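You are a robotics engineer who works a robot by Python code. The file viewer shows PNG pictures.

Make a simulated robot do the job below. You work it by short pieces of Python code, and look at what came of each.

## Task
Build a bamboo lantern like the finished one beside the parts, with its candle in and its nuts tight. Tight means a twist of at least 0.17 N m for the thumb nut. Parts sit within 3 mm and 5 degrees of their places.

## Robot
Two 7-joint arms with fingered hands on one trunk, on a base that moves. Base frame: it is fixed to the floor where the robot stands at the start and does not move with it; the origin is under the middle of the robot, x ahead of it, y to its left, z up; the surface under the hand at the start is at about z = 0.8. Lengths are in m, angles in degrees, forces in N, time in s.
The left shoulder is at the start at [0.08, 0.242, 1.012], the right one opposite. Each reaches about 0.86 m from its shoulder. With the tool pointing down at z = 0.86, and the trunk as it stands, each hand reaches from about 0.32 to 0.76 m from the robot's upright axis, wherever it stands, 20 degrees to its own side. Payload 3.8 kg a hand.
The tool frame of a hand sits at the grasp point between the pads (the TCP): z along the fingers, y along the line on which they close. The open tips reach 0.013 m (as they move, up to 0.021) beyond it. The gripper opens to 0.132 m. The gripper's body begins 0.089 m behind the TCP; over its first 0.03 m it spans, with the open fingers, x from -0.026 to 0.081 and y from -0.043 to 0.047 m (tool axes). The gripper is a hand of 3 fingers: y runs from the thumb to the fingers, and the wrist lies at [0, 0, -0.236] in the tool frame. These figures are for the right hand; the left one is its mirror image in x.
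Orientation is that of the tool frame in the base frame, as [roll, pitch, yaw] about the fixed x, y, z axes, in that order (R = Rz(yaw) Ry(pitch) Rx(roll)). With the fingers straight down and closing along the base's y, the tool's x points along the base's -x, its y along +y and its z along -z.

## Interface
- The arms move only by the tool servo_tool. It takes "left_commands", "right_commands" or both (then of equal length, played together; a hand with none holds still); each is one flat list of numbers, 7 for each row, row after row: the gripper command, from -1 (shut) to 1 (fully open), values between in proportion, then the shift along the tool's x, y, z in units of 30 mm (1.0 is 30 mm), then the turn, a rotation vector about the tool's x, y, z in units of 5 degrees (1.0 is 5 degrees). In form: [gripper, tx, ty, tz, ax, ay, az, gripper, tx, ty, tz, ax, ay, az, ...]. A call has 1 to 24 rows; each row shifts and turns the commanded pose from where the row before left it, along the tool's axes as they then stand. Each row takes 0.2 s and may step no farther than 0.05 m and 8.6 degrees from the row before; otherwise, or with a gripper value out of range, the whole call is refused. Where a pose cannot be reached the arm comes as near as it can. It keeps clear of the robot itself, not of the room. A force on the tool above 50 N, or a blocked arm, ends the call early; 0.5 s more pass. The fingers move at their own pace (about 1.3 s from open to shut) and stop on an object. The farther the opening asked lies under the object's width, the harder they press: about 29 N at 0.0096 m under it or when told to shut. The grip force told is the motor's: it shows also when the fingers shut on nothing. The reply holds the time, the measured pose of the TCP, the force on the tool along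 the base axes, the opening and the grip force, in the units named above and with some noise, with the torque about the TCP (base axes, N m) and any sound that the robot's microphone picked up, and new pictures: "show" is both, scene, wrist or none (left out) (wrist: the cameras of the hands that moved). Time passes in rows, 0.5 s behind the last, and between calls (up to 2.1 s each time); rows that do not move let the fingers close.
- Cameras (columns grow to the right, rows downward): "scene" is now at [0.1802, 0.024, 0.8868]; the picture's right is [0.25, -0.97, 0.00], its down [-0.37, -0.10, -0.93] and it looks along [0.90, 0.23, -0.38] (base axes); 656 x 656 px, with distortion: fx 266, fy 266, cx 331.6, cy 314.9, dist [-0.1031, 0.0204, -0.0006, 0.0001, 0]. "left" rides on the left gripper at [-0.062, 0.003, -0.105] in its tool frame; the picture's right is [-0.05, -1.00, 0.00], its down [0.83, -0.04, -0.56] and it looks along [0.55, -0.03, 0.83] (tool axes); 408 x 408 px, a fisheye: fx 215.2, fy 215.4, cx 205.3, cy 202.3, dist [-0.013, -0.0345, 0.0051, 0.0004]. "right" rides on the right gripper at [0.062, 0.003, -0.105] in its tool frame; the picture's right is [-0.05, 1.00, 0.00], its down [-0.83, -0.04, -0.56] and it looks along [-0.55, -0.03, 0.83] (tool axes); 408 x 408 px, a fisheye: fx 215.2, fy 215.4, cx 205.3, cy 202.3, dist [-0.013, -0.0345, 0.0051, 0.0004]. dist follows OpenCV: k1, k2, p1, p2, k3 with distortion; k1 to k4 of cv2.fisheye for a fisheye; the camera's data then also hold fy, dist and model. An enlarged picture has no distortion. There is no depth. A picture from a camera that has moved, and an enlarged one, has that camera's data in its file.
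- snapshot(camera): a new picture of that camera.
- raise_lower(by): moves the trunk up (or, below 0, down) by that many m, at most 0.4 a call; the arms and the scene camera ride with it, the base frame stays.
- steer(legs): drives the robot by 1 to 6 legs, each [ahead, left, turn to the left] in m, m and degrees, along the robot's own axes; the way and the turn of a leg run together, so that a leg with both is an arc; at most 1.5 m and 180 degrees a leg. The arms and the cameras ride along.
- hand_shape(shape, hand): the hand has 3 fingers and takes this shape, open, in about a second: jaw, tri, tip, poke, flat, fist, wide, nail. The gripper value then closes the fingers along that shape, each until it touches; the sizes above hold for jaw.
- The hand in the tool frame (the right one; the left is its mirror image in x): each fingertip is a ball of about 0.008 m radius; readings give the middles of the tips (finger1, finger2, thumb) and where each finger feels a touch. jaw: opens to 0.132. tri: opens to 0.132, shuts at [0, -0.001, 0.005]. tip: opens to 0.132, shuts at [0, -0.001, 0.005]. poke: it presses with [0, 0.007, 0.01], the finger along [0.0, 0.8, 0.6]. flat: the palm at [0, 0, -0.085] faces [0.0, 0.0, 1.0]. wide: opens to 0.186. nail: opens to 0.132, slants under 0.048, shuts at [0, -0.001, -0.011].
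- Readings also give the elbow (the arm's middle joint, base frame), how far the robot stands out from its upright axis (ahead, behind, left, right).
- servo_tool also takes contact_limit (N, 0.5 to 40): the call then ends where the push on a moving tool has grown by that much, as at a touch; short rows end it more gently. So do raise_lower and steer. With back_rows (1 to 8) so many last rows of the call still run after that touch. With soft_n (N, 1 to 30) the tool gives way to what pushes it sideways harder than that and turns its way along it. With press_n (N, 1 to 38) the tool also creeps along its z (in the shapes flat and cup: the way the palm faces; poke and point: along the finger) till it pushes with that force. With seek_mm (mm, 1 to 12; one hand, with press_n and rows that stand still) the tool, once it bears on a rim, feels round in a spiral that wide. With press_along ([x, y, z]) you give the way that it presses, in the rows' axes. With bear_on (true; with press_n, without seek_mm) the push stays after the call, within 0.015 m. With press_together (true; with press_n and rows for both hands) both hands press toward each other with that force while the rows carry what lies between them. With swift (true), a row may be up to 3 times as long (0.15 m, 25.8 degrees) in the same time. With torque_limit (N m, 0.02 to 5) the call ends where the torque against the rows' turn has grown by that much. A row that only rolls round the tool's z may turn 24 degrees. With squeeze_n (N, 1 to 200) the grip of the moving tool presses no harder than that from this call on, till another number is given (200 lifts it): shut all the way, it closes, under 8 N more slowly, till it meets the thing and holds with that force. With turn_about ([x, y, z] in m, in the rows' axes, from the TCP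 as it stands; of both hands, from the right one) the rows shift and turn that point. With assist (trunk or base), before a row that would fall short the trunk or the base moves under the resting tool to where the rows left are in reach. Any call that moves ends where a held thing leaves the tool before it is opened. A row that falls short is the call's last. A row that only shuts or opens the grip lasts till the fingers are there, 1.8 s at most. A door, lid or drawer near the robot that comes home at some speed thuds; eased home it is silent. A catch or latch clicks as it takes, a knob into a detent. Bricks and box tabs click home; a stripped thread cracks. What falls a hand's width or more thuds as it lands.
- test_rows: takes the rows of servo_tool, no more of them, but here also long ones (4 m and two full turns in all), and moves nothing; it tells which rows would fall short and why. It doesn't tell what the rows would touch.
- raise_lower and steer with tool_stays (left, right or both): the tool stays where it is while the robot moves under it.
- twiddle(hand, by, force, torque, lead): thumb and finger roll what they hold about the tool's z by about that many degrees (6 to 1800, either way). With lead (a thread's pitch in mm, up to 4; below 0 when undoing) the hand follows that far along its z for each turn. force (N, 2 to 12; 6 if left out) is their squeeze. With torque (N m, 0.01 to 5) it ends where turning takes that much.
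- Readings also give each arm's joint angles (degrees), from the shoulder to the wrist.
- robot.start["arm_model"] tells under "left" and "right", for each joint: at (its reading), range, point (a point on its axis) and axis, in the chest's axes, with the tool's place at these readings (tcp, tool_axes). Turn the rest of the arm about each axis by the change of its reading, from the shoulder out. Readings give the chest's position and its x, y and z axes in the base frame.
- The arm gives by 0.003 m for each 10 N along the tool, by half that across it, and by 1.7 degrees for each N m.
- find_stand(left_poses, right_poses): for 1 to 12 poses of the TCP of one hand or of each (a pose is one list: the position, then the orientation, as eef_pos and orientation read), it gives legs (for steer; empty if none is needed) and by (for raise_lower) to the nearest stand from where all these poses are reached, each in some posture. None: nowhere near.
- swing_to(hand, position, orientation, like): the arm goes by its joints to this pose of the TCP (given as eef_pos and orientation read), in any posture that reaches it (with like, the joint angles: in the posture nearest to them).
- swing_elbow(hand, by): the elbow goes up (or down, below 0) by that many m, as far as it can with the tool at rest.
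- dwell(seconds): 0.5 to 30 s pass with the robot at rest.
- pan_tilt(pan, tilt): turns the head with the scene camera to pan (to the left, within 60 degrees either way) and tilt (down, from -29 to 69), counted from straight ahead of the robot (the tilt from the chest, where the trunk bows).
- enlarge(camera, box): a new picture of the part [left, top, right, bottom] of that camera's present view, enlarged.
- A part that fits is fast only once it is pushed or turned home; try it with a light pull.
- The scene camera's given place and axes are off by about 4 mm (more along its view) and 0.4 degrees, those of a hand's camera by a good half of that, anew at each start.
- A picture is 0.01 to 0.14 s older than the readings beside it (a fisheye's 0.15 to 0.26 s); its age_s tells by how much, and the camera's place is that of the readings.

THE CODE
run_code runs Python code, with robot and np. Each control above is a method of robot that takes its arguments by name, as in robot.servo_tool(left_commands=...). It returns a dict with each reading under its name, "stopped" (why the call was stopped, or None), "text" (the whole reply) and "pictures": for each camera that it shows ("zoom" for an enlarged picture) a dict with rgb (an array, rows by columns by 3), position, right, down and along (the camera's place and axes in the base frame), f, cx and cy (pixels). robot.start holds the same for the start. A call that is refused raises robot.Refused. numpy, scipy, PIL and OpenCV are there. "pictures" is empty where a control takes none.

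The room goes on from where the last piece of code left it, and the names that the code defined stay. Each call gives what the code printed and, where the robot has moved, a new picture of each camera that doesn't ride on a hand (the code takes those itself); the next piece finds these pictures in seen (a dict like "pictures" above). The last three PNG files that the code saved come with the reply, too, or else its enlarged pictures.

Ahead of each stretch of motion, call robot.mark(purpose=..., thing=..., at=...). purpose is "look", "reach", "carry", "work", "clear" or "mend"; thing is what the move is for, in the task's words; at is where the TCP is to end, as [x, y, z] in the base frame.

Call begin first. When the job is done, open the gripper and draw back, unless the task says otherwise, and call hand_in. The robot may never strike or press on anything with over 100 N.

Request:
begin()

```text
The code runs in /workdir/runs/start0.
clock: 0.0
left_eef_pos: [0.3514, 0.2659, 1.0908]
left_orientation: [-180.0, -0.1, 180.0]
left_ft_force: [0.4, 0.0, 0.1]
left_torque: [0.0, 0.01, 0.01]
left_gripper_width: 0.1318
left_finger_force: 0.1
left_shape: jaw
left_fingertips: [[-0.0115, 0.0742, 0.005], [0.0121, 0.0734, 0.0054], [0.0002, -0.0751, 0.0037]]
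left_joint angles: [35.0, 137.7, 30.7, 107.2, -36.2, 100.0, -46.0]
left_elbow: [0.13, 0.4539, 1.2538]
right_eef_pos: [0.3019, -0.0291, 1.1045]
right_orientation: [179.9, 0.0, -180.0]
right_ft_force: [0.0, 0.0, 0.7]
right_torque: [-0.01, -0.02, 0.03]
right_gripper_width: 0.1316
right_finger_force: 0.1
right_shape: jaw
right_fingertips: [[0.0121, 0.0742, 0.0054], [-0.0126, 0.0739, 0.0049], [-0.0004, -0.0744, 0.0041]]
right_joint angles: [144.1, 44.6, -46.4, 106.6, -49.8, 115.2, -159.1]
right_elbow: [0.3764, -0.2833, 1.1954]
trunk travel left (down, up): [-0.325, 0.157]
robot x, y, heading: [-0.0003, 0.0022, 0.4]
stands out: [0.45, 0.283, 0.533, 0.348]
chest position: [0.052, 0.0004, 1.0249]
chest axes: [[0.8578, 0.0, -0.514], [0.0, 1.0, 0.0], [0.514, 0.0, 0.8578]]
head pan, tilt: [14.7, 22.2]
at 0 s; pictures: scene
```

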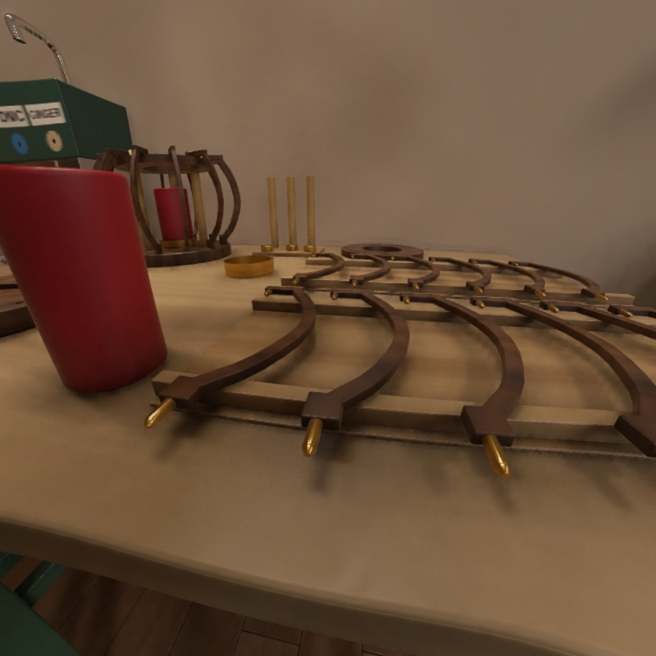

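```python
import numpy as np, cv2, json
from PIL import Image
print(robot.start.keys())
print(robot.start['arm_model'])
for k,v in robot.start['pictures'].items():
    print(k,{a:b for a,b in v.items() if a!='rgb'})
def save(p,name,scale=1):
    im=Image.fromarray(np.asarray(p['rgb']).astype(np.uint8))
    if scale!=1: im=im.resize((int(im.width*scale),int(im.height*scale)),Image.LANCZOS)
    im.save(name)
L=robot.snapshot(camera='left'); R=robot.snapshot(camera='right')
print(L['text'])
pL=L['pictures']['left']; pR=R['pictures']['right']
print({a:b for a,b in pL.items() if a!='rgb'})
print({a:b for a,b in pR.items() if a!='rgb'})
save(pL,'l0.png',2); save(pR,'r0.png',2)
```

```text
dict_keys(['stopped', 'text', 'clock', 'left_eef_pos', 'left_orientation', 'left_ft_force', 'left_torque', 'left_gripper_width', 'left_finger_force', 'left_shape', 'left_fingertips', 'left_joint angles', 'left_elbow', 'right_eef_pos', 'right_orientation', 'right_ft_force', 'right_torque', 'right_gripper_width', 'right_finger_force', 'right_shape', 'right_fingertips', 'right_joint angles', 'right_elbow', 'trunk travel left (down, up)', 'robot x, y, heading', 'stands out', 'chest position', 'chest axes', 'head pan, tilt', 'pictures', 'arm_model'])
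{'left': {'at': [34.96, 137.66, 30.66, 107.15, -36.17, 100.01, -46.03], 'range': [[-66.0, 170.0], [-23.0, 147.0], [-147.0, 147.0], [2.0, 144.0], [-164.0, 164.0], [-115.0, 115.0], [-172.0, 172.0]], 'point': [[0.02, 0.1739, 0.0], [0.0317, 0.2418, 0.0035], [0.0036, 0.3096, 0.0666], [-0.0486, 0.4529, 0.2355], [-0.0035, 0.4033, 0.3092], [0.1015, 0.2649, 0.4132], [0.1298, 0.2649, 0.366]], 'axis': [[0.0, -0.9553, -0.2955], [0.8195, -0.1693, 0.5475], [0.2906, -0.7006, -0.6517], [0.8428, 0.5099, -0.1724], [-0.5186, 0.6836, -0.5136], [0.5954, 0.7198, 0.3569], [-0.5141, 0.0, 0.8577]], 'slides': [False, False, False, False, False, False, False], 'tcp': [0.223, 0.2649, 0.2105], 'tool_axes': [[-0.8577, -0.0001, -0.5141], [-0.0001, 1.0, -0.0001], [0.5141, 0.0, -0.8577]]}, 'right': {'at': [144.09, 44.62, -46.43, 106.64, -49.76, 115.16, -159.05], 'range': [[-66.0, 170.0], [-23.0, 147.0], [-147.0, 147.0], [2.0, 144.0], [-164.0, 164.0], [-115.0, 115.0], [-172.0, 172.0]], 'point': [[0.02, -0.1739, 0.0], [0.032, -0.232, 0.0353], [0.0823, -0.254, 0.1149], [0.1891, -0.2814, 0.314], [0.1535, -0.2005, 0.3602], [0.053, -0.0295, 0.4007], [0.0813, -0.0294, 0.3535]], 'axis': [[0.0, -0.9553, 0.2955], [0.8099, -0.1733, -0.5603], [0.5205, -0.2278, 0.8229], [-0.7731, -0.5349, 0.341], [-0.4963, 0.8448, 0.1998], [-0.8009, -0.3567, -0.481], [0.5143, 0.0017, -0.8576]], 'slides': [False, False, False, False, False, False, False], 'tcp': [0.1746, -0.0291, 0.198], 'tool_axes': [[-0.8576, 0.0008, -0.5143], [-0.0002, 1.0, 0.0019], [0.5143, 0.0017, -0.8576]]}}
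scene {'position': array([0.1802, 0.024 , 0.8868]), 'right': array([ 0.2532, -0.9674,  0.    ]), 'down': array([-0.3659, -0.0958, -0.9257]), 'along': array([ 0.8956,  0.2344, -0.3782]), 'f': 266.0, 'cx': 331.6, 'cy': 314.9, 'fy': 266.0, 'dist': array([-1.031e-01,  2.040e-02, -6.000e-04,  1.000e-04,  0.000e+00]), 'model': 'radial', 'age_s': 0.031}
right {'position': array([ 0.2402, -0.0263,  1.2076]), 'right': array([0.0525, 0.9986, 0.0026]), 'down': array([ 0.8303, -0.0452,  0.5554]), 'along': array([ 0.5548, -0.0271, -0.8316]), 'f': 215.2, 'cx': 205.3, 'cy': 202.3, 'fy': 215.4, 'dist': array([-0.013 , -0.0345,  0.0051,  0.0004]), 'model': 'fisheye', 'age_s': 0.238}
left {'position': array([0.4112, 0.2694, 1.1962]), 'right': array([ 0.0521, -0.9986,  0.0012]), 'down': array([-0.8304, -0.0427,  0.5556]), 'along': array([-0.5548, -0.0299, -0.8315]), 'f': 215.2, 'cx': 205.3, 'cy': 202.3, 'fy': 215.4, 'dist': array([-0.013 , -0.0345,  0.0051,  0.0004]), 'model': 'fisheye', 'age_s': 0.197}
taken
{'position': array([0.4112, 0.2694, 1.1962]), 'right': array([ 0.0521, -0.9986,  0.0012]), 'down': array([-0.8304, -0.0427,  0.5556]), 'along': array([-0.5548, -0.0299, -0.8315]), 'f': 215.2, 'cx': 205.3, 'cy': 202.3, 'fy': 215.4, 'dist': array([-0.013 , -0.0345,  0.0051,  0.0004]), 'model': 'fisheye', 'age_s': 0.197}
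{'position': array([ 0.2402, -0.0263,  1.2076]), 'right': array([0.0525, 0.9986, 0.0026]), 'down': array([ 0.8303, -0.0452,  0.5554]), 'along': array([ 0.5548, -0.0271, -0.8316]), 'f': 215.2, 'cx': 205.3, 'cy': 202.3, 'fy': 215.4, 'dist': array([-0.013 , -0.0345,  0.0051,  0.0004]), 'model': 'fisheye', 'age_s': 0.238}
at 0 s; pictures: l0.png, r0.png
```

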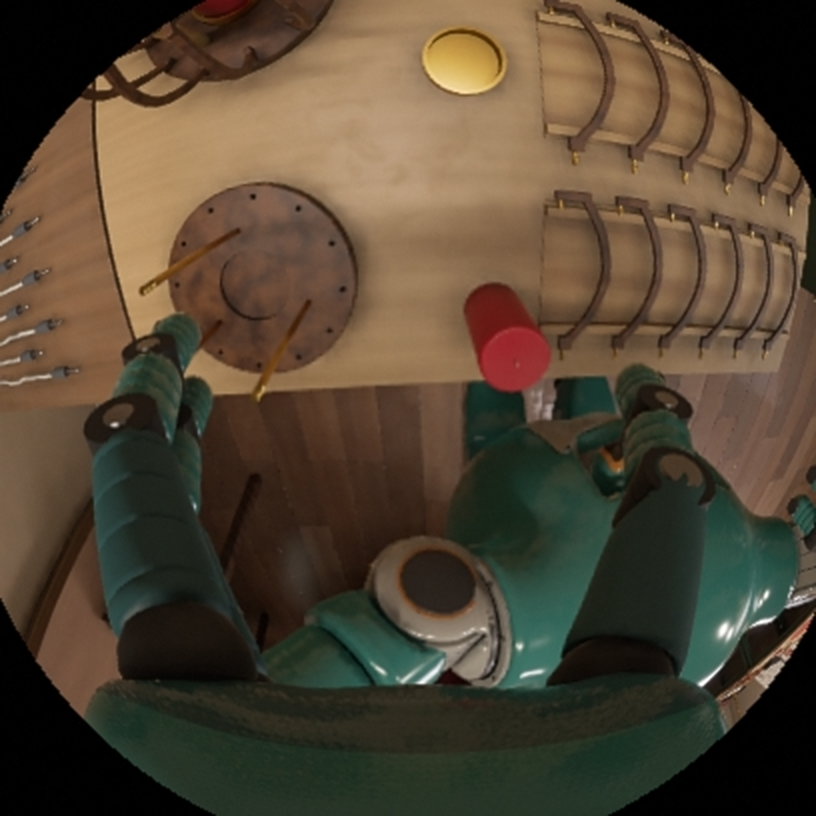

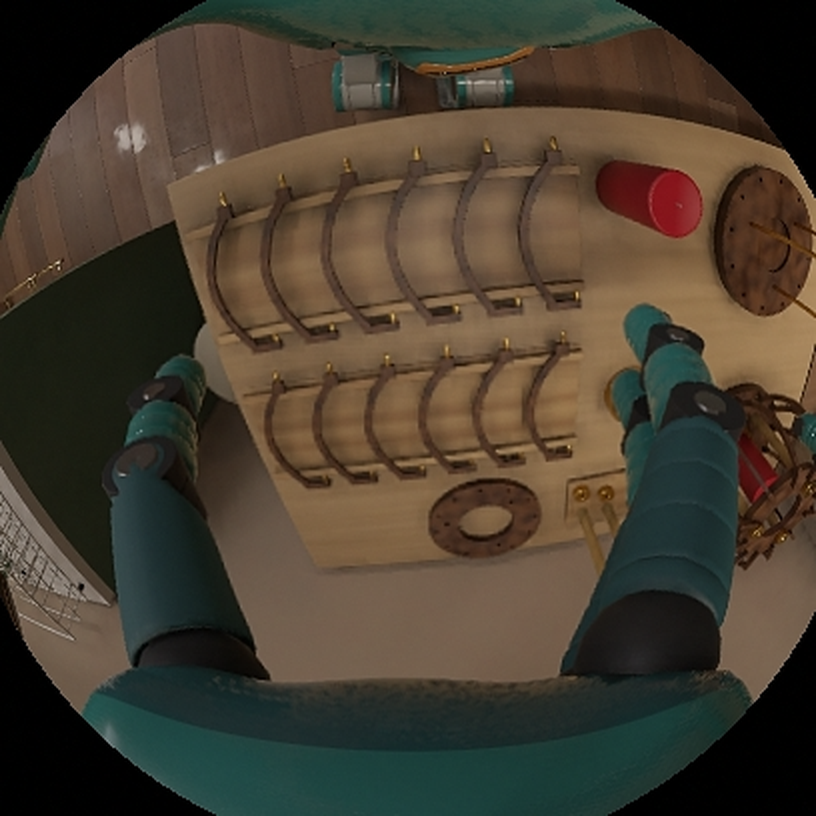

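```python
def zoom(cam,box,name=None):
    r=robot.enlarge(camera=cam,box=list(box))
    p=r['pictures']['zoom']
    if name: save(p,name)
    return p
z1=zoom('scene',[70,120,270,320],'z1.png')
print({a:b for a,b in z1.items() if a!='rgb'}, z1['rgb'].shape)
z2=zoom('scene',[220,150,440,370],'z2.png')
z3=zoom('left',[60,70,200,210],'z3.png')
print({a:b for a,b in z3.items() if a!='rgb'}, z3['rgb'].shape)
```

```text
{'position': array([0.1802, 0.024 , 0.8868]), 'right': array([ 0.2532, -0.9674,  0.    ]), 'down': array([-0.3659, -0.0958, -0.9257]), 'along': array([ 0.8956,  0.2344, -0.3782]), 'f': 738.2, 'cx': 827.9, 'cy': 627.7, 'age_s': 0.031} (656, 656, 3)
{'position': array([0.4112, 0.2694, 1.1962]), 'right': array([ 0.0521, -0.9986,  0.0012]), 'down': array([-0.8304, -0.0427,  0.5556]), 'along': array([-0.5548, -0.0299, -0.8315]), 'f': 407.3, 'cx': 417.8, 'cy': 385.2, 'age_s': 0.197} (408, 408, 3)
at 0 s; pictures: z1.png, z2.png, z3.png
```

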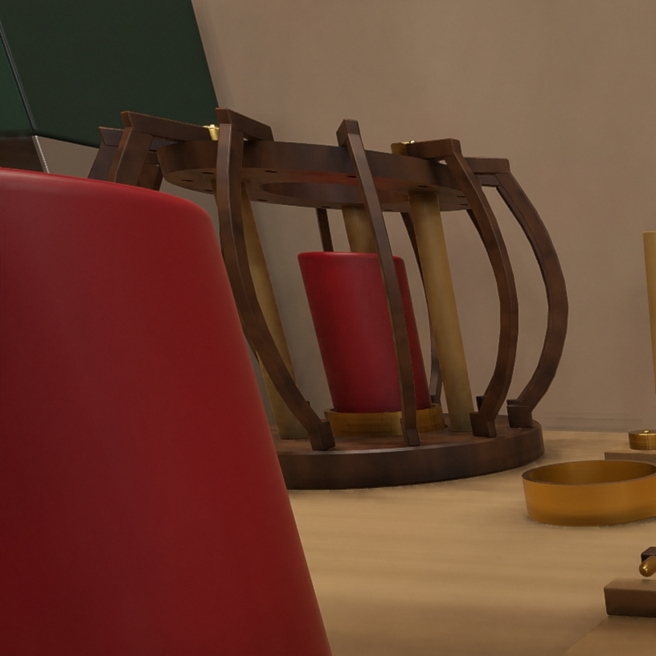

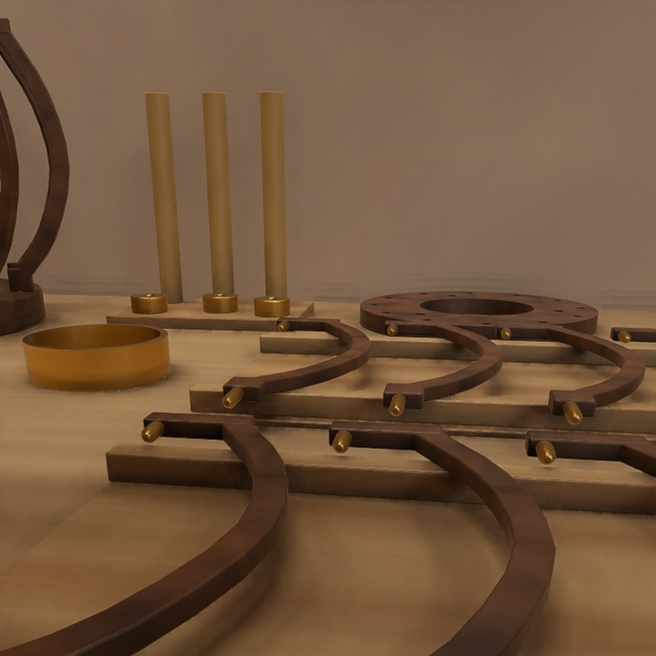

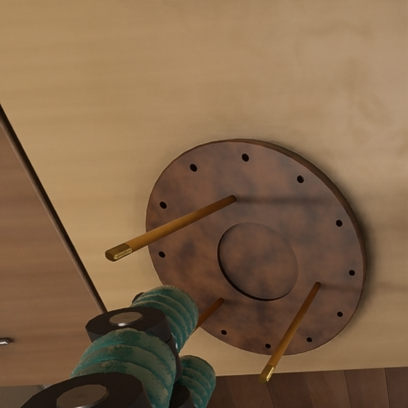

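```python
z4=zoom('right',[340,170,408,290],'z4.png')
z5=zoom('right',[205,200,325,320],'z5.png')
z6=zoom('left',[30,0,180,70],'z6.png')
for z in (z4,z5,z6): print({a:b for a,b in z.items() if a!='rgb'}, z['rgb'].shape)
save(z4,'z4.png',2);save(z5,'z5.png',2);save(z6,'z6.png',2)
```

```text
{'position': array([ 0.2402, -0.0263,  1.2076]), 'right': array([0.0525, 0.9986, 0.0026]), 'down': array([ 0.8303, -0.0452,  0.5554]), 'along': array([ 0.5548, -0.0271, -0.8316]), 'f': 408.9, 'cx': -302.2, 'cy': 99.9, 'age_s': 0.238} (408, 408, 3)
{'position': array([ 0.2402, -0.0263,  1.2076]), 'right': array([0.0525, 0.9986, 0.0026]), 'down': array([ 0.8303, -0.0452,  0.5554]), 'along': array([ 0.5548, -0.0271, -0.8316]), 'f': 559.1, 'cx': 0.5, 'cy': 7.0, 'age_s': 0.238} (408, 408, 3)
{'position': array([0.4112, 0.2694, 1.1962]), 'right': array([ 0.0521, -0.9986,  0.0012]), 'down': array([-0.8304, -0.0427,  0.5556]), 'along': array([-0.5548, -0.0299, -0.8315]), 'f': 203.3, 'cx': 435.8, 'cy': 435.8, 'age_s': 0.197} (408, 408, 3)
at 0 s; pictures: z4.png, z5.png, z6.png
```

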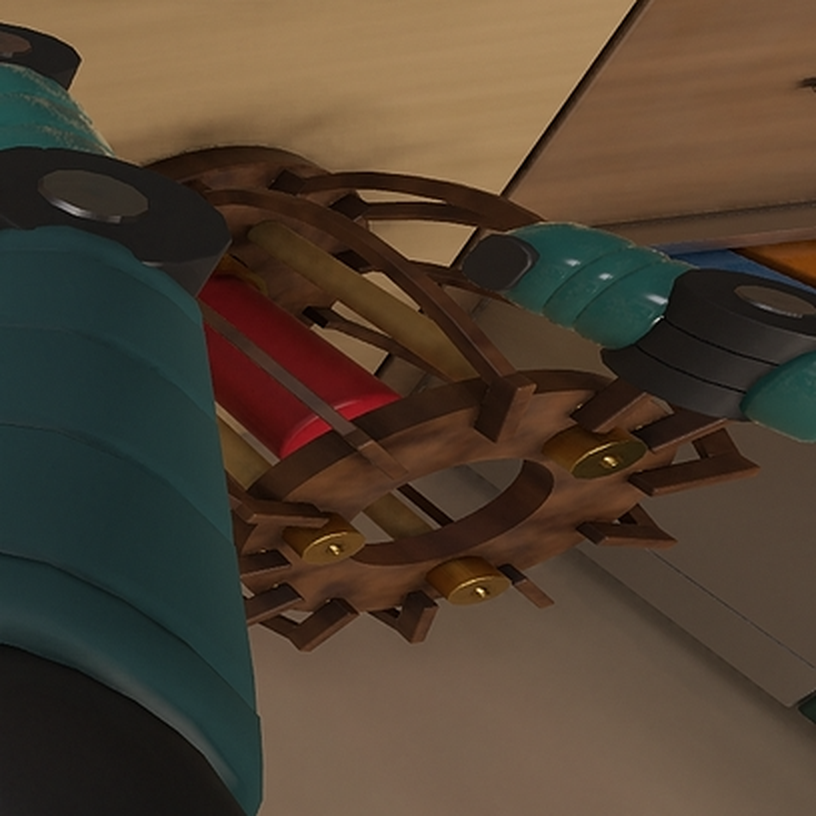

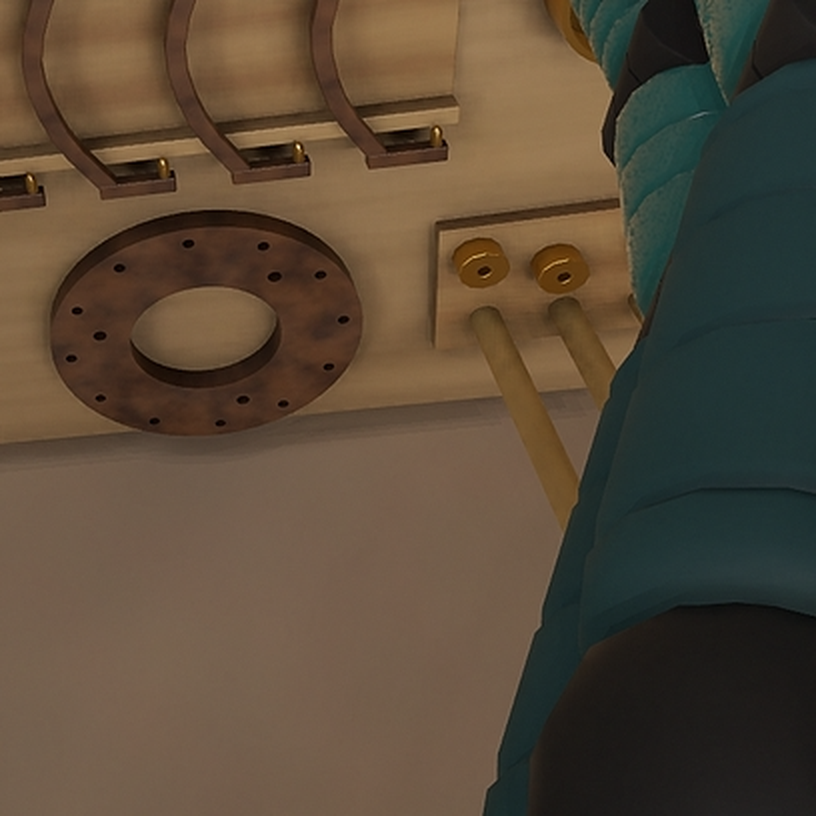

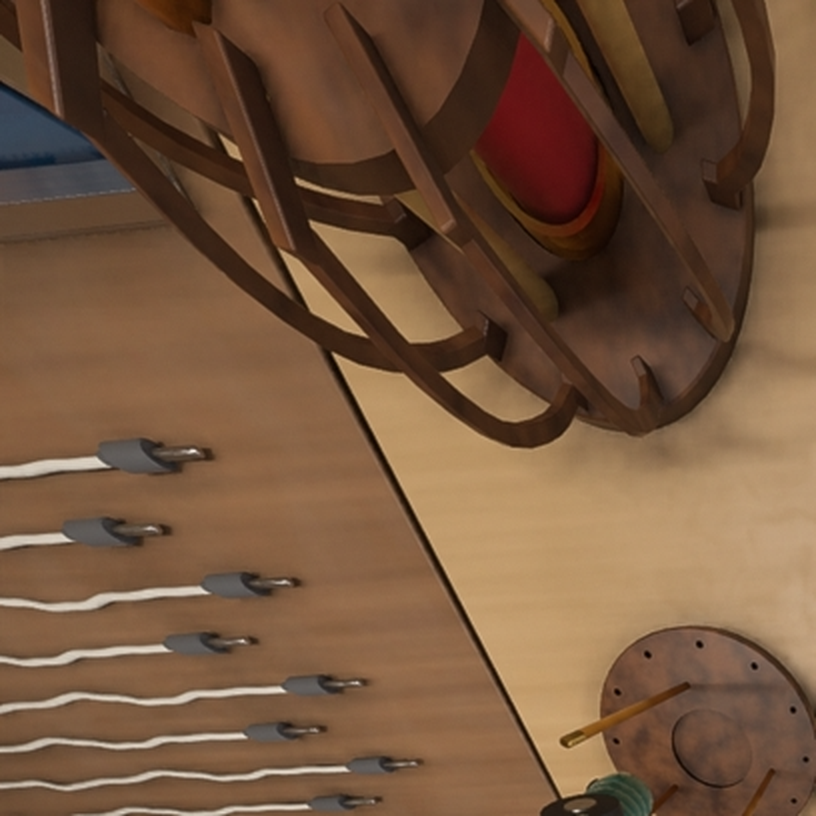

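```python
helpers = r'''
import numpy as np, cv2
from PIL import Image, ImageDraw
from scipy.spatial.transform import Rotation as Rot
def camR(p):
    M=np.array([p['right'],p['down'],p['along']],float)
    U,S,Vt=np.linalg.svd(M); return U@Vt
def project(p,P):
    P=np.asarray(P,float); sh=P.shape[:-1]
    X=(P.reshape(-1,3)-np.asarray(p['position']))@camR(p).T
    fx=p['f']; fy=p.get('fy',fx); m=p.get('model')
    if m=='fisheye':
        r=np.hypot(X[:,0],X[:,1]); th=np.arctan2(r,X[:,2]); k=p['dist']
        td=th*(1+k[0]*th**2+k[1]*th**4+k[2]*th**6+k[3]*th**8)
        x=X[:,0]/np.maximum(r,1e-12)*td; y=X[:,1]/np.maximum(r,1e-12)*td
    else:
        zz=np.where(X[:,2]>1e-4,X[:,2],np.nan)
        x=X[:,0]/zz; y=X[:,1]/zz
        if m=='radial':
            k1,k2,p1,p2,k3=p['dist']; r2=x*x+y*y; c=1+k1*r2+k2*r2**2+k3*r2**3
            x,y=x*c+2*p1*x*y+p2*(r2+2*x*x), y*c+p1*(r2+2*y*y)+2*p2*x*y
    return np.stack([fx*x+p['cx'],fy*y+p['cy']],-1).reshape(sh+(2,))
def ray(p,uv):
    uv=np.asarray(uv,float); sh=uv.shape[:-1]; u=uv.reshape(-1,2)
    fx=p['f']; fy=p.get('fy',fx); m=p.get('model')
    x=(u[:,0]-p['cx'])/fx; y=(u[:,1]-p['cy'])/fy
    if m=='fisheye':
        td=np.hypot(x,y); th=td.copy(); k=p['dist']
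        for _ in range(30):
            f=th*(1+k[0]*th**2+k[1]*th**4+k[2]*th**6+k[3]*th**8)-td
            d=1+3*k[0]*th**2+5*k[1]*th**4+7*k[2]*th**6+9*k[3]*th**8
            th=th-f/d
        s=np.sin(th)/np.maximum(td,1e-12); D=np.stack([x*s,y*s,np.cos(th)],-1)
    else:
        if m=='radial':
            k1,k2,p1,p2,k3=p['dist']; x0,y0=x.copy(),y.copy()
            for _ in range(60):
                r2=x*x+y*y; c=1+k1*r2+k2*r2**2+k3*r2**3
                x,y=(x0-2*p1*x*y-p2*(r2+2*x*x))/c,(y0-p1*(r2+2*y*y)-2*p2*x*y)/c
        D=np.stack([x,y,np.ones_like(x)],-1); D/=np.linalg.norm(D,axis=1,keepdims=True)
    return (D@camR(p)).reshape(sh+(3,))
def onz(p,uv,z):
    d=ray(p,uv); o=np.asarray(p['position'],float)
    t=(z-o[2])/d[...,2]
    return o+d*t[...,None]
def tri(obs):
    A=np.zeros((3,3)); b=np.zeros(3); rs=[]
    for p,uv in obs:
        d=ray(p,uv); o=np.asarray(p['position'],float); M=np.eye(3)-np.outer(d,d); A+=M; b+=M@o; rs.append((o,M))
    X=np.linalg.solve(A,b)
    return X,[float(np.linalg.norm(M@(X-o))) for o,M in rs]
def ortho(p,z,x0,x1,y0,y1,res=0.0005,grid=0.05):
    # picture up = +x, picture left = +y
    xs=np.arange(x1,x0,-res); ys=np.arange(y1,y0,-res)
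    Y,X=np.meshgrid(ys,xs); P=np.stack([X,Y,np.full_like(X,z)],-1)
    uv=np.nan_to_num(project(p,P),nan=-1e4).astype(np.float32)
    im=cv2.remap(np.ascontiguousarray(p['rgb']).astype(np.uint8),uv[...,0],uv[...,1],cv2.INTER_CUBIC)
    if grid:
        for gx in np.arange(np.ceil(x0/grid)*grid,x1,grid):
            r=int(round((x1-gx)/res)); cv2.line(im,(0,r),(12,r),(255,255,0),1); cv2.putText(im,'%.3f'%gx,(14,r+4),0,0.35,(255,255,0),1)
            for gy in np.arange(np.ceil(y0/grid)*grid,y1,grid):
                c=int(round((y1-gy)/res)); cv2.drawMarker(im,(c,r),(0,255,255),cv2.MARKER_CROSS,5,1)
        for gy in np.arange(np.ceil(y0/grid)*grid,y1,grid):
            c=int(round((y1-gy)/res)); cv2.line(im,(c,0),(c,12),(255,255,0),1); cv2.putText(im,'%.3f'%gy,(c-16,24),0,0.35,(255,255,0),1)
    return im
def savea(im,name,scale=1):
    I=Image.fromarray(np.asarray(im).astype(np.uint8))
    if scale!=1: I=I.resize((int(I.width*scale),int(I.height*scale)),Image.LANCZOS)
    I.save(name)
def gam(im,g=0.7):
    return (255*(np.asarray(im)/255.0)**g).astype(np.uint8)
'''
open('helpers.py','w').write(helpers); exec(helpers)
pS=robot.start['pictures']['scene']
savea(ortho(pL,0.8,0.15,0.8,-0.4,0.6,0.001),'oL.png')
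savea(ortho(pR,0.8,0.15,0.8,-0.4,0.6,0.001),'oR.png')
savea(ortho(pS,0.8,0.15,0.8,-0.4,0.6,0.001),'oS.png')
```

```text
at 0 s; pictures: oL.png, oR.png, oS.png
```

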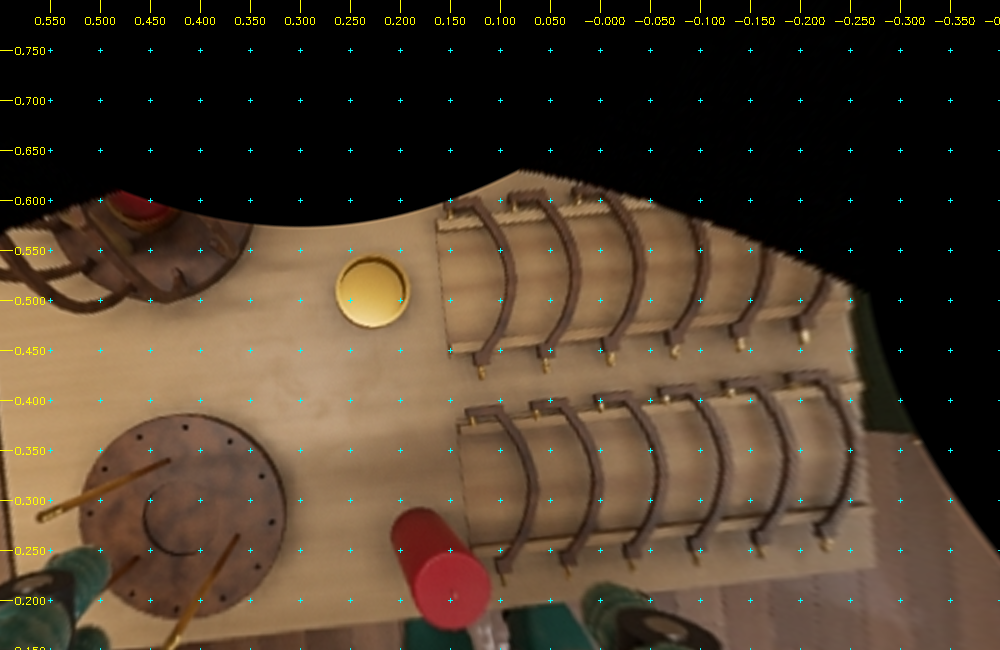

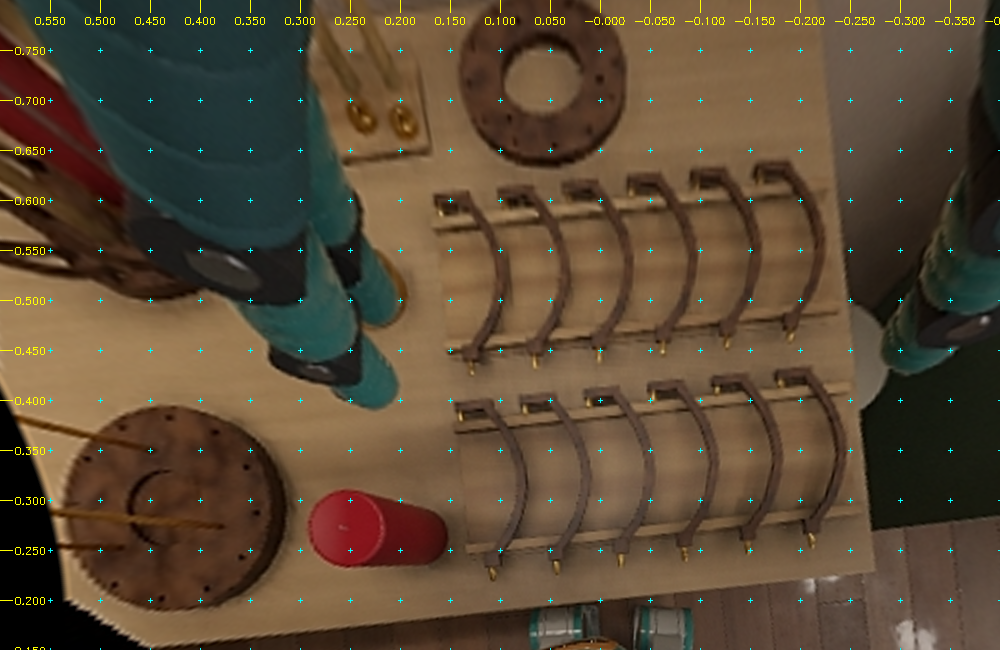

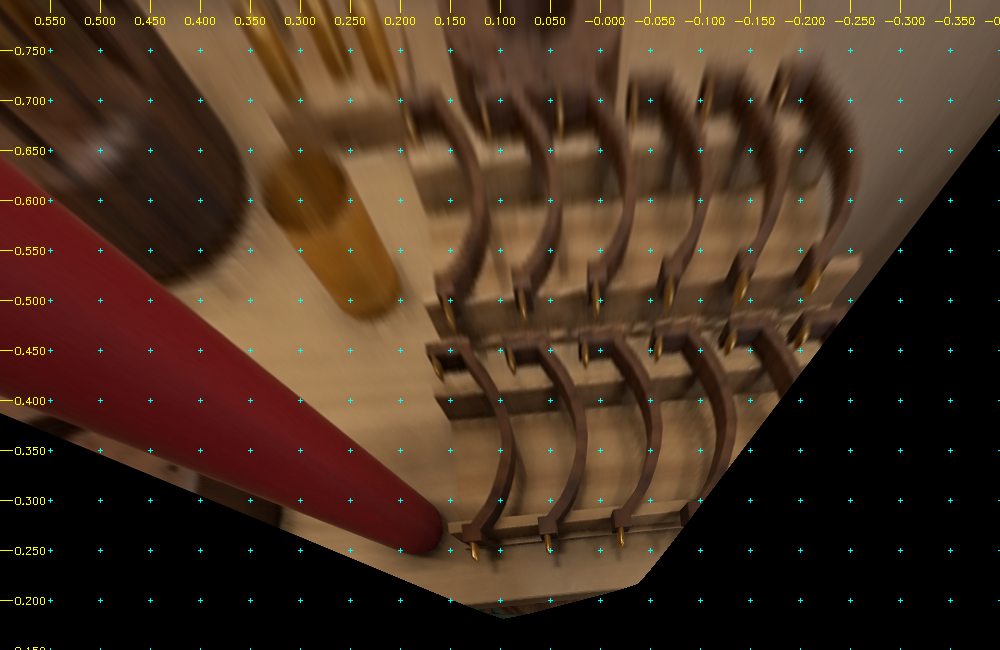

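```python
cur={'scene':pS,'left':pL,'right':pR}
def zoomat(cam,P,size=None,name=None,scale=1):
    p=cur[cam]; W=p['rgb'].shape[0]
    if size is None: size=110 if cam=='scene' else 68
    u,v=project(p,np.array(P,float))
    l=int(round(np.clip(u-size/2,0,W-size))); t=int(round(np.clip(v-size/2,0,W-size)))
    z=zoom(cam,[l,t,l+size,t+size])
    if name: savea(z['rgb'],name,scale)
    return z
def mosaic(zs,z,x0,x1,y0,y1,res,grid=0.01):
    xs=np.arange(x1,x0,-res); ys=np.arange(y1,y0,-res)
    Y,X=np.meshgrid(ys,xs); P=np.stack([X,Y,np.full_like(X,z)],-1)
    acc=np.zeros(X.shape+(3,)); ws=np.zeros(X.shape)
    for p in zs:
        uv=np.nan_to_num(project(p,P),nan=-1e4).astype(np.float32); H,W=p['rgb'].shape[:2]
        w=np.clip(np.minimum(np.minimum(uv[...,0]-2,W-3-uv[...,0]),np.minimum(uv[...,1]-2,H-3-uv[...,1])),0,40)
        im=cv2.remap(np.ascontiguousarray(p['rgb']).astype(np.uint8),uv[...,0],uv[...,1],cv2.INTER_CUBIC)
        acc+=im*w[...,None]; ws+=w
    im=(acc/np.maximum(ws,1e-6)[...,None]).astype(np.uint8)
    im=gam(im,0.75).copy()
    if grid:
        for i,gx in enumerate(np.arange(np.ceil(x0/grid)*grid,x1,grid)):
            r=int(round((x1-gx)/res)); cv2.putText(im,'%.3f'%gx,(2,r+4),0,0.35,(255,255,0),1)
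            for gy in np.arange(np.ceil(y0/grid)*grid,y1,grid):
                c=int(round((y1-gy)/res)); cv2.drawMarker(im,(c,r),(0,255,255),cv2.MARKER_CROSS,3,1)
        for gy in np.arange(np.ceil(y0/grid)*grid,y1,grid):
            c=int(round((y1-gy)/res)); cv2.putText(im,'%.3f'%gy,(c-16,12),0,0.35,(255,255,0),1)
    return im
zsR=[zoomat('right',[x,y,0.82]) for x in (0.26,0.32,0.38) for y in (0.09,0.0)]
zsL=[zoomat('left',[x,y,0.82]) for x in (0.26,0.32,0.38) for y in (0.09,0.0)]
savea(mosaic(zsR,0.82,0.22,0.41,-0.04,0.15,0.0002),'a.png')
savea(mosaic(zsL,0.82,0.22,0.41,-0.04,0.15,0.0002),'b.png')
z7=zoom('scene',[130,270,350,490],'c.png')
```

```text
at 0 s; pictures: a.png, b.png, c.png
```

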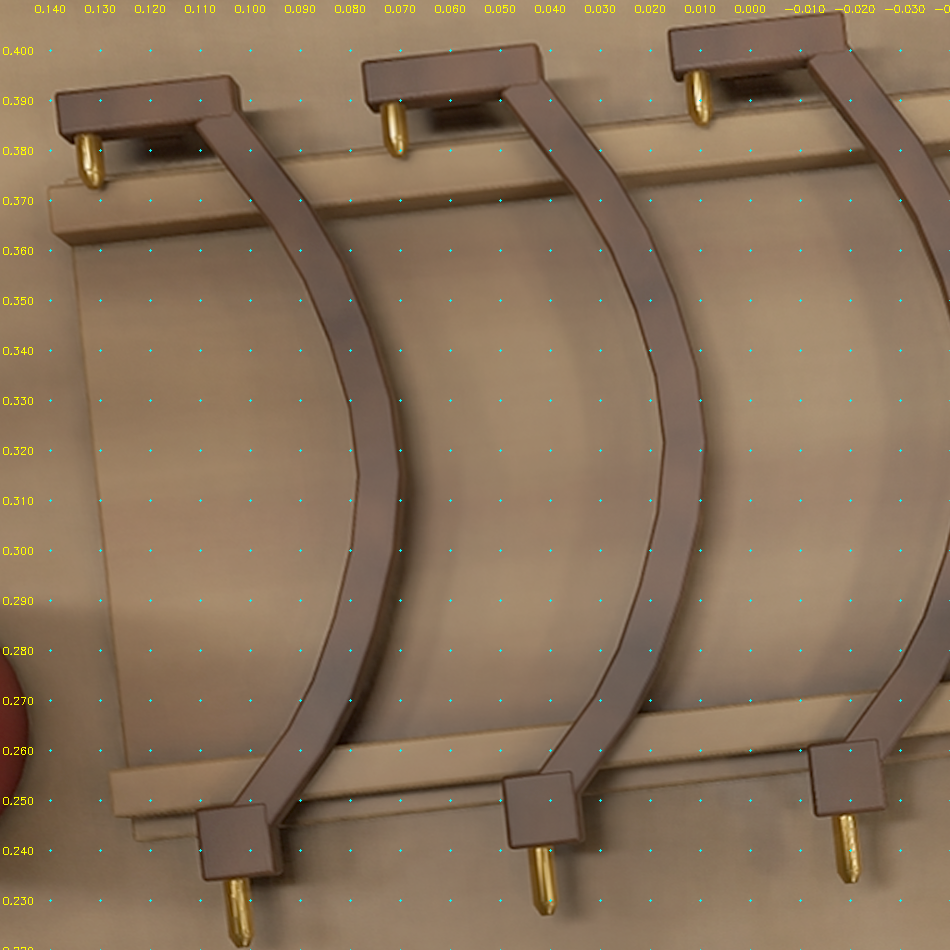

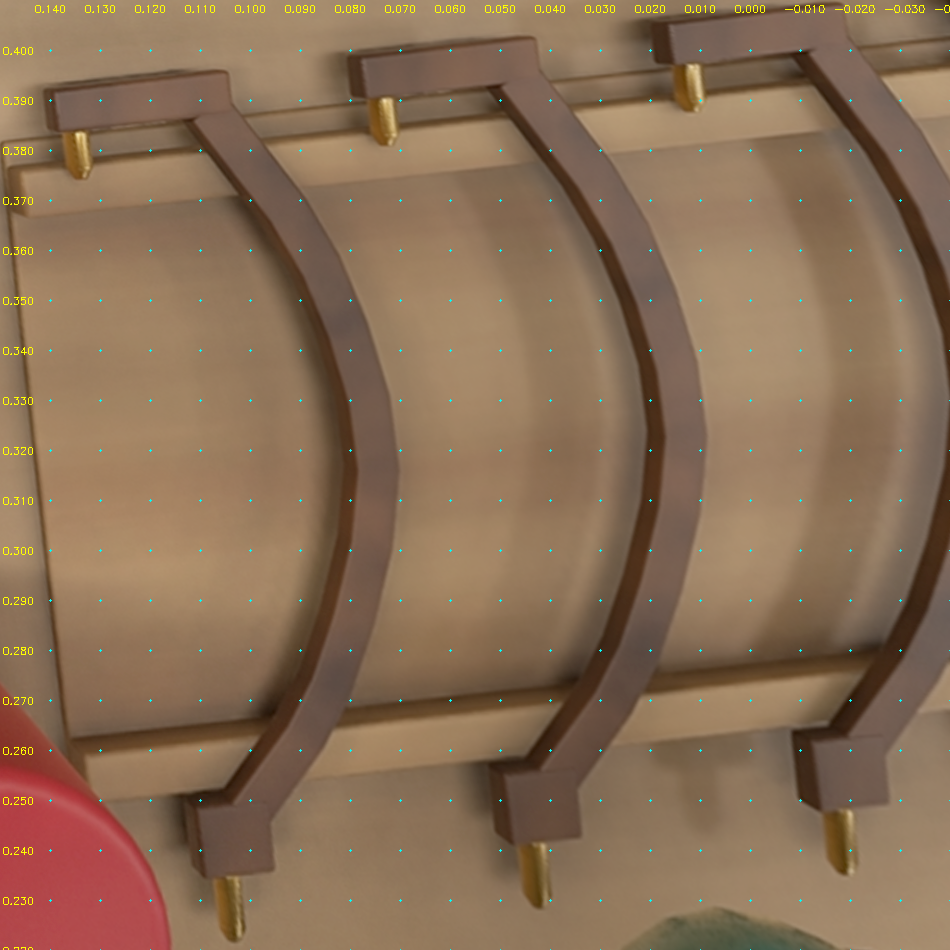

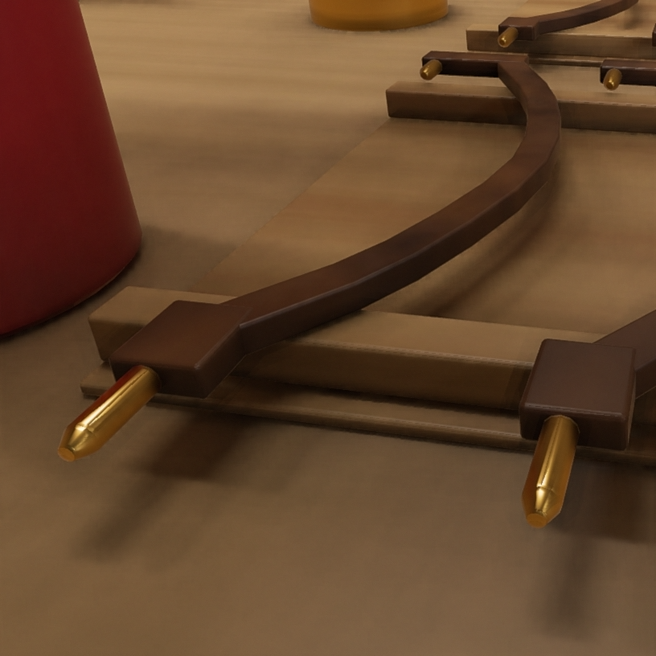

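```python
zsL=[zoomat('left',[x,y,0.82]) for x in (0.22,0.29,0.36) for y in (0.34,0.41,0.48)]
zsR=[zoomat('right',[x,y,0.82]) for x in (0.22,0.29,0.36) for y in (0.34,0.44)]
savea(mosaic(zsL,0.816,0.18,0.40,0.30,0.52,0.00022),'a.png')
savea(mosaic(zsR,0.816,0.18,0.40,0.30,0.52,0.00022),'b.png')
z=zoom('right',[330,60,408,170]); savea(gam(z['rgb']),'c.png',2)
zRbase=z
```

```text
at 0 s; pictures: a.png, b.png, c.png
```

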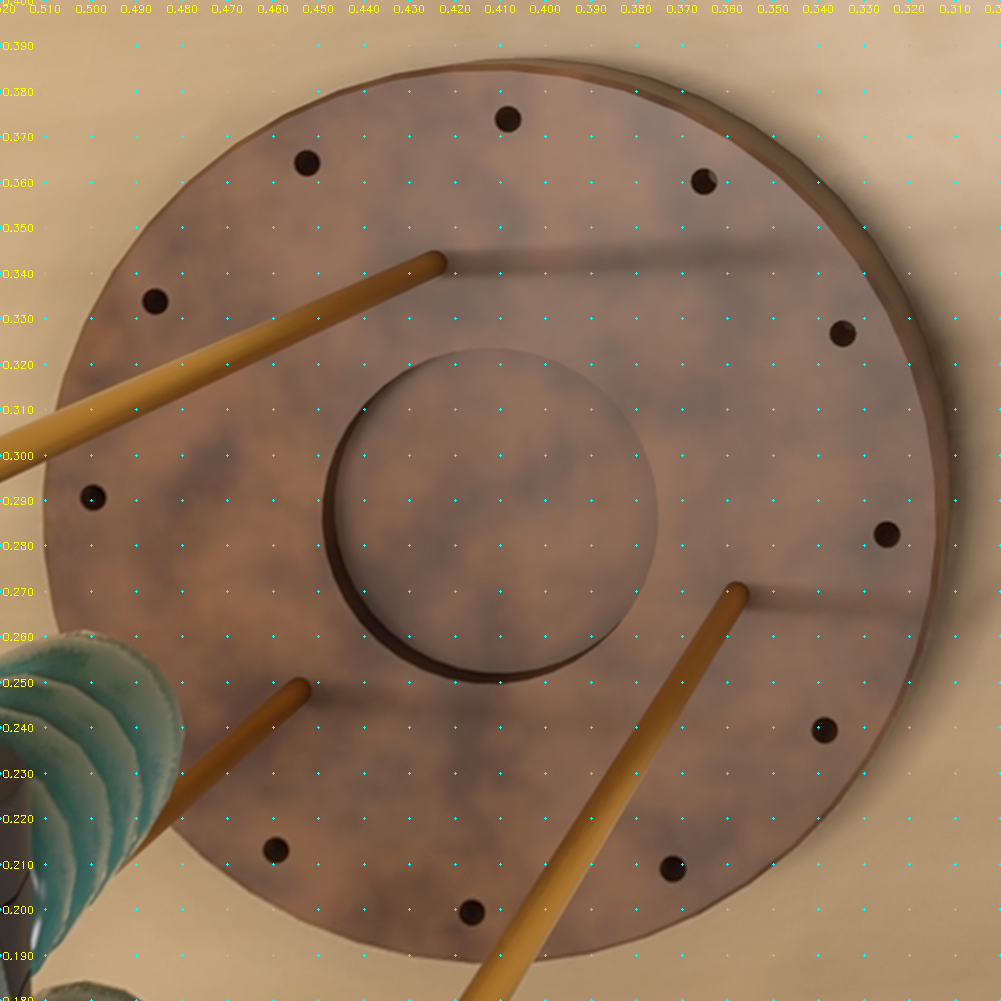

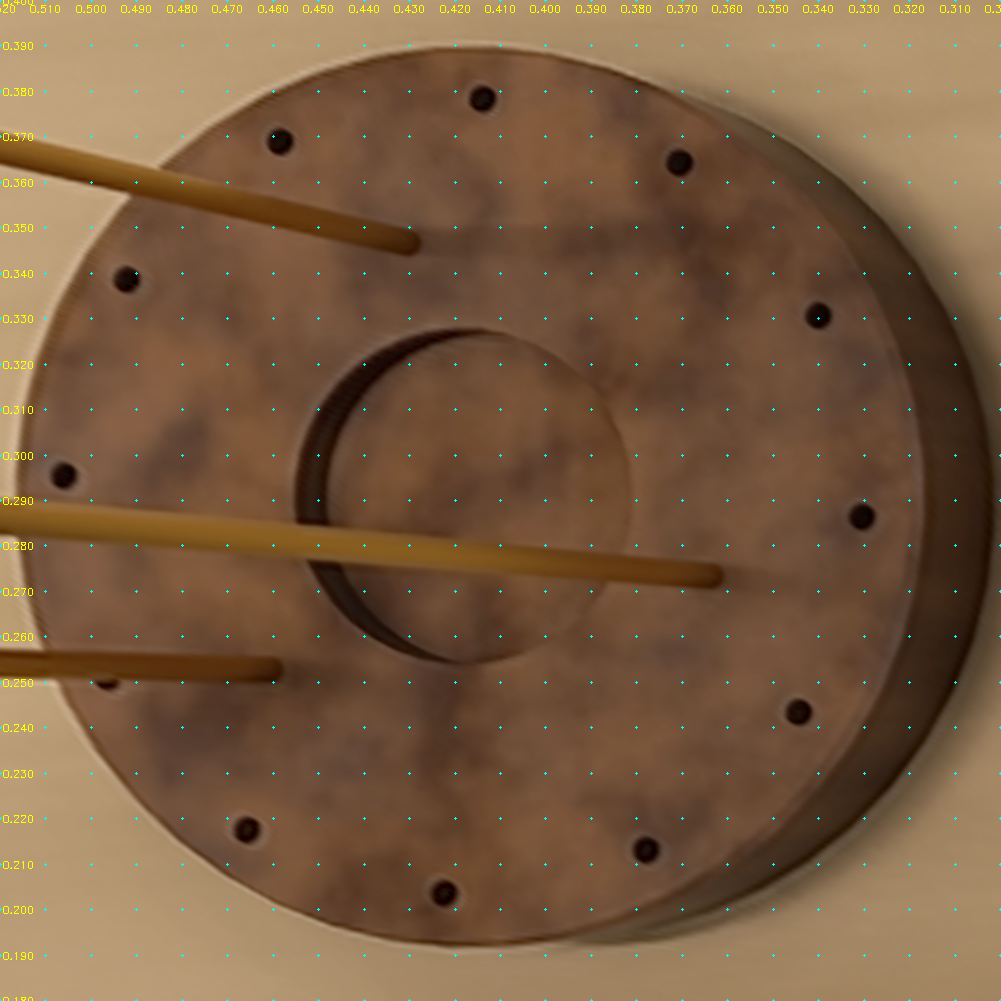

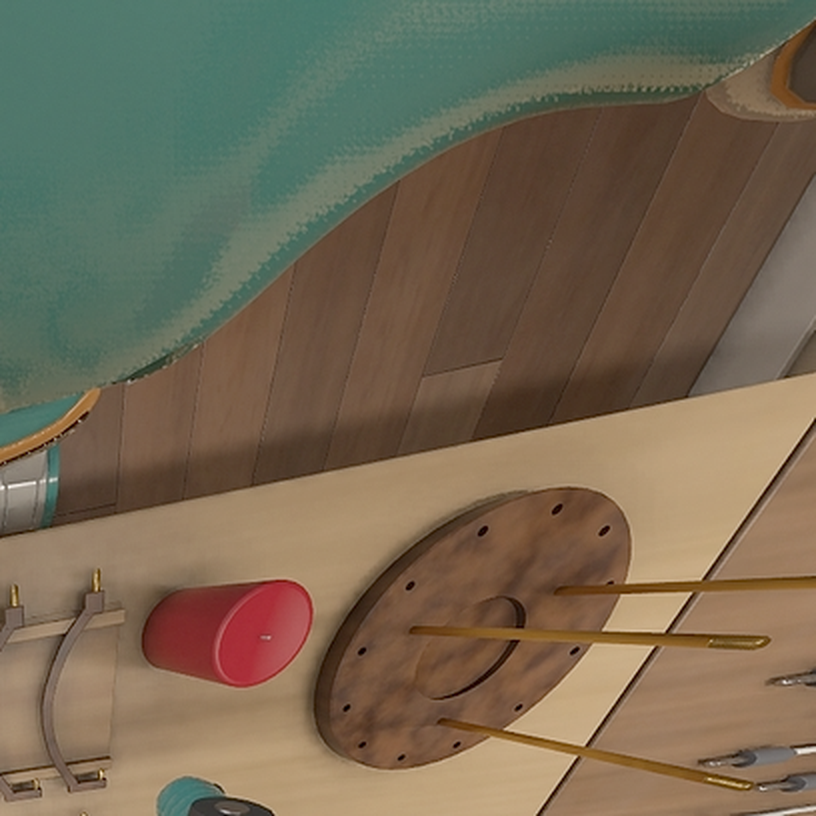

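```python
zT=zoom('scene',[236,160,346,270]); savea(gam(zT['rgb']),'a.png',1.5)
zM=zoom('scene',[130,130,250,250]); savea(gam(zM['rgb']),'b.png',1.5)
zN=zoom('right',[266,225,334,293]); savea(gam(zN['rgb']),'c.png',2.4)
```

```text
at 0 s; pictures: a.png, b.png, c.png
```

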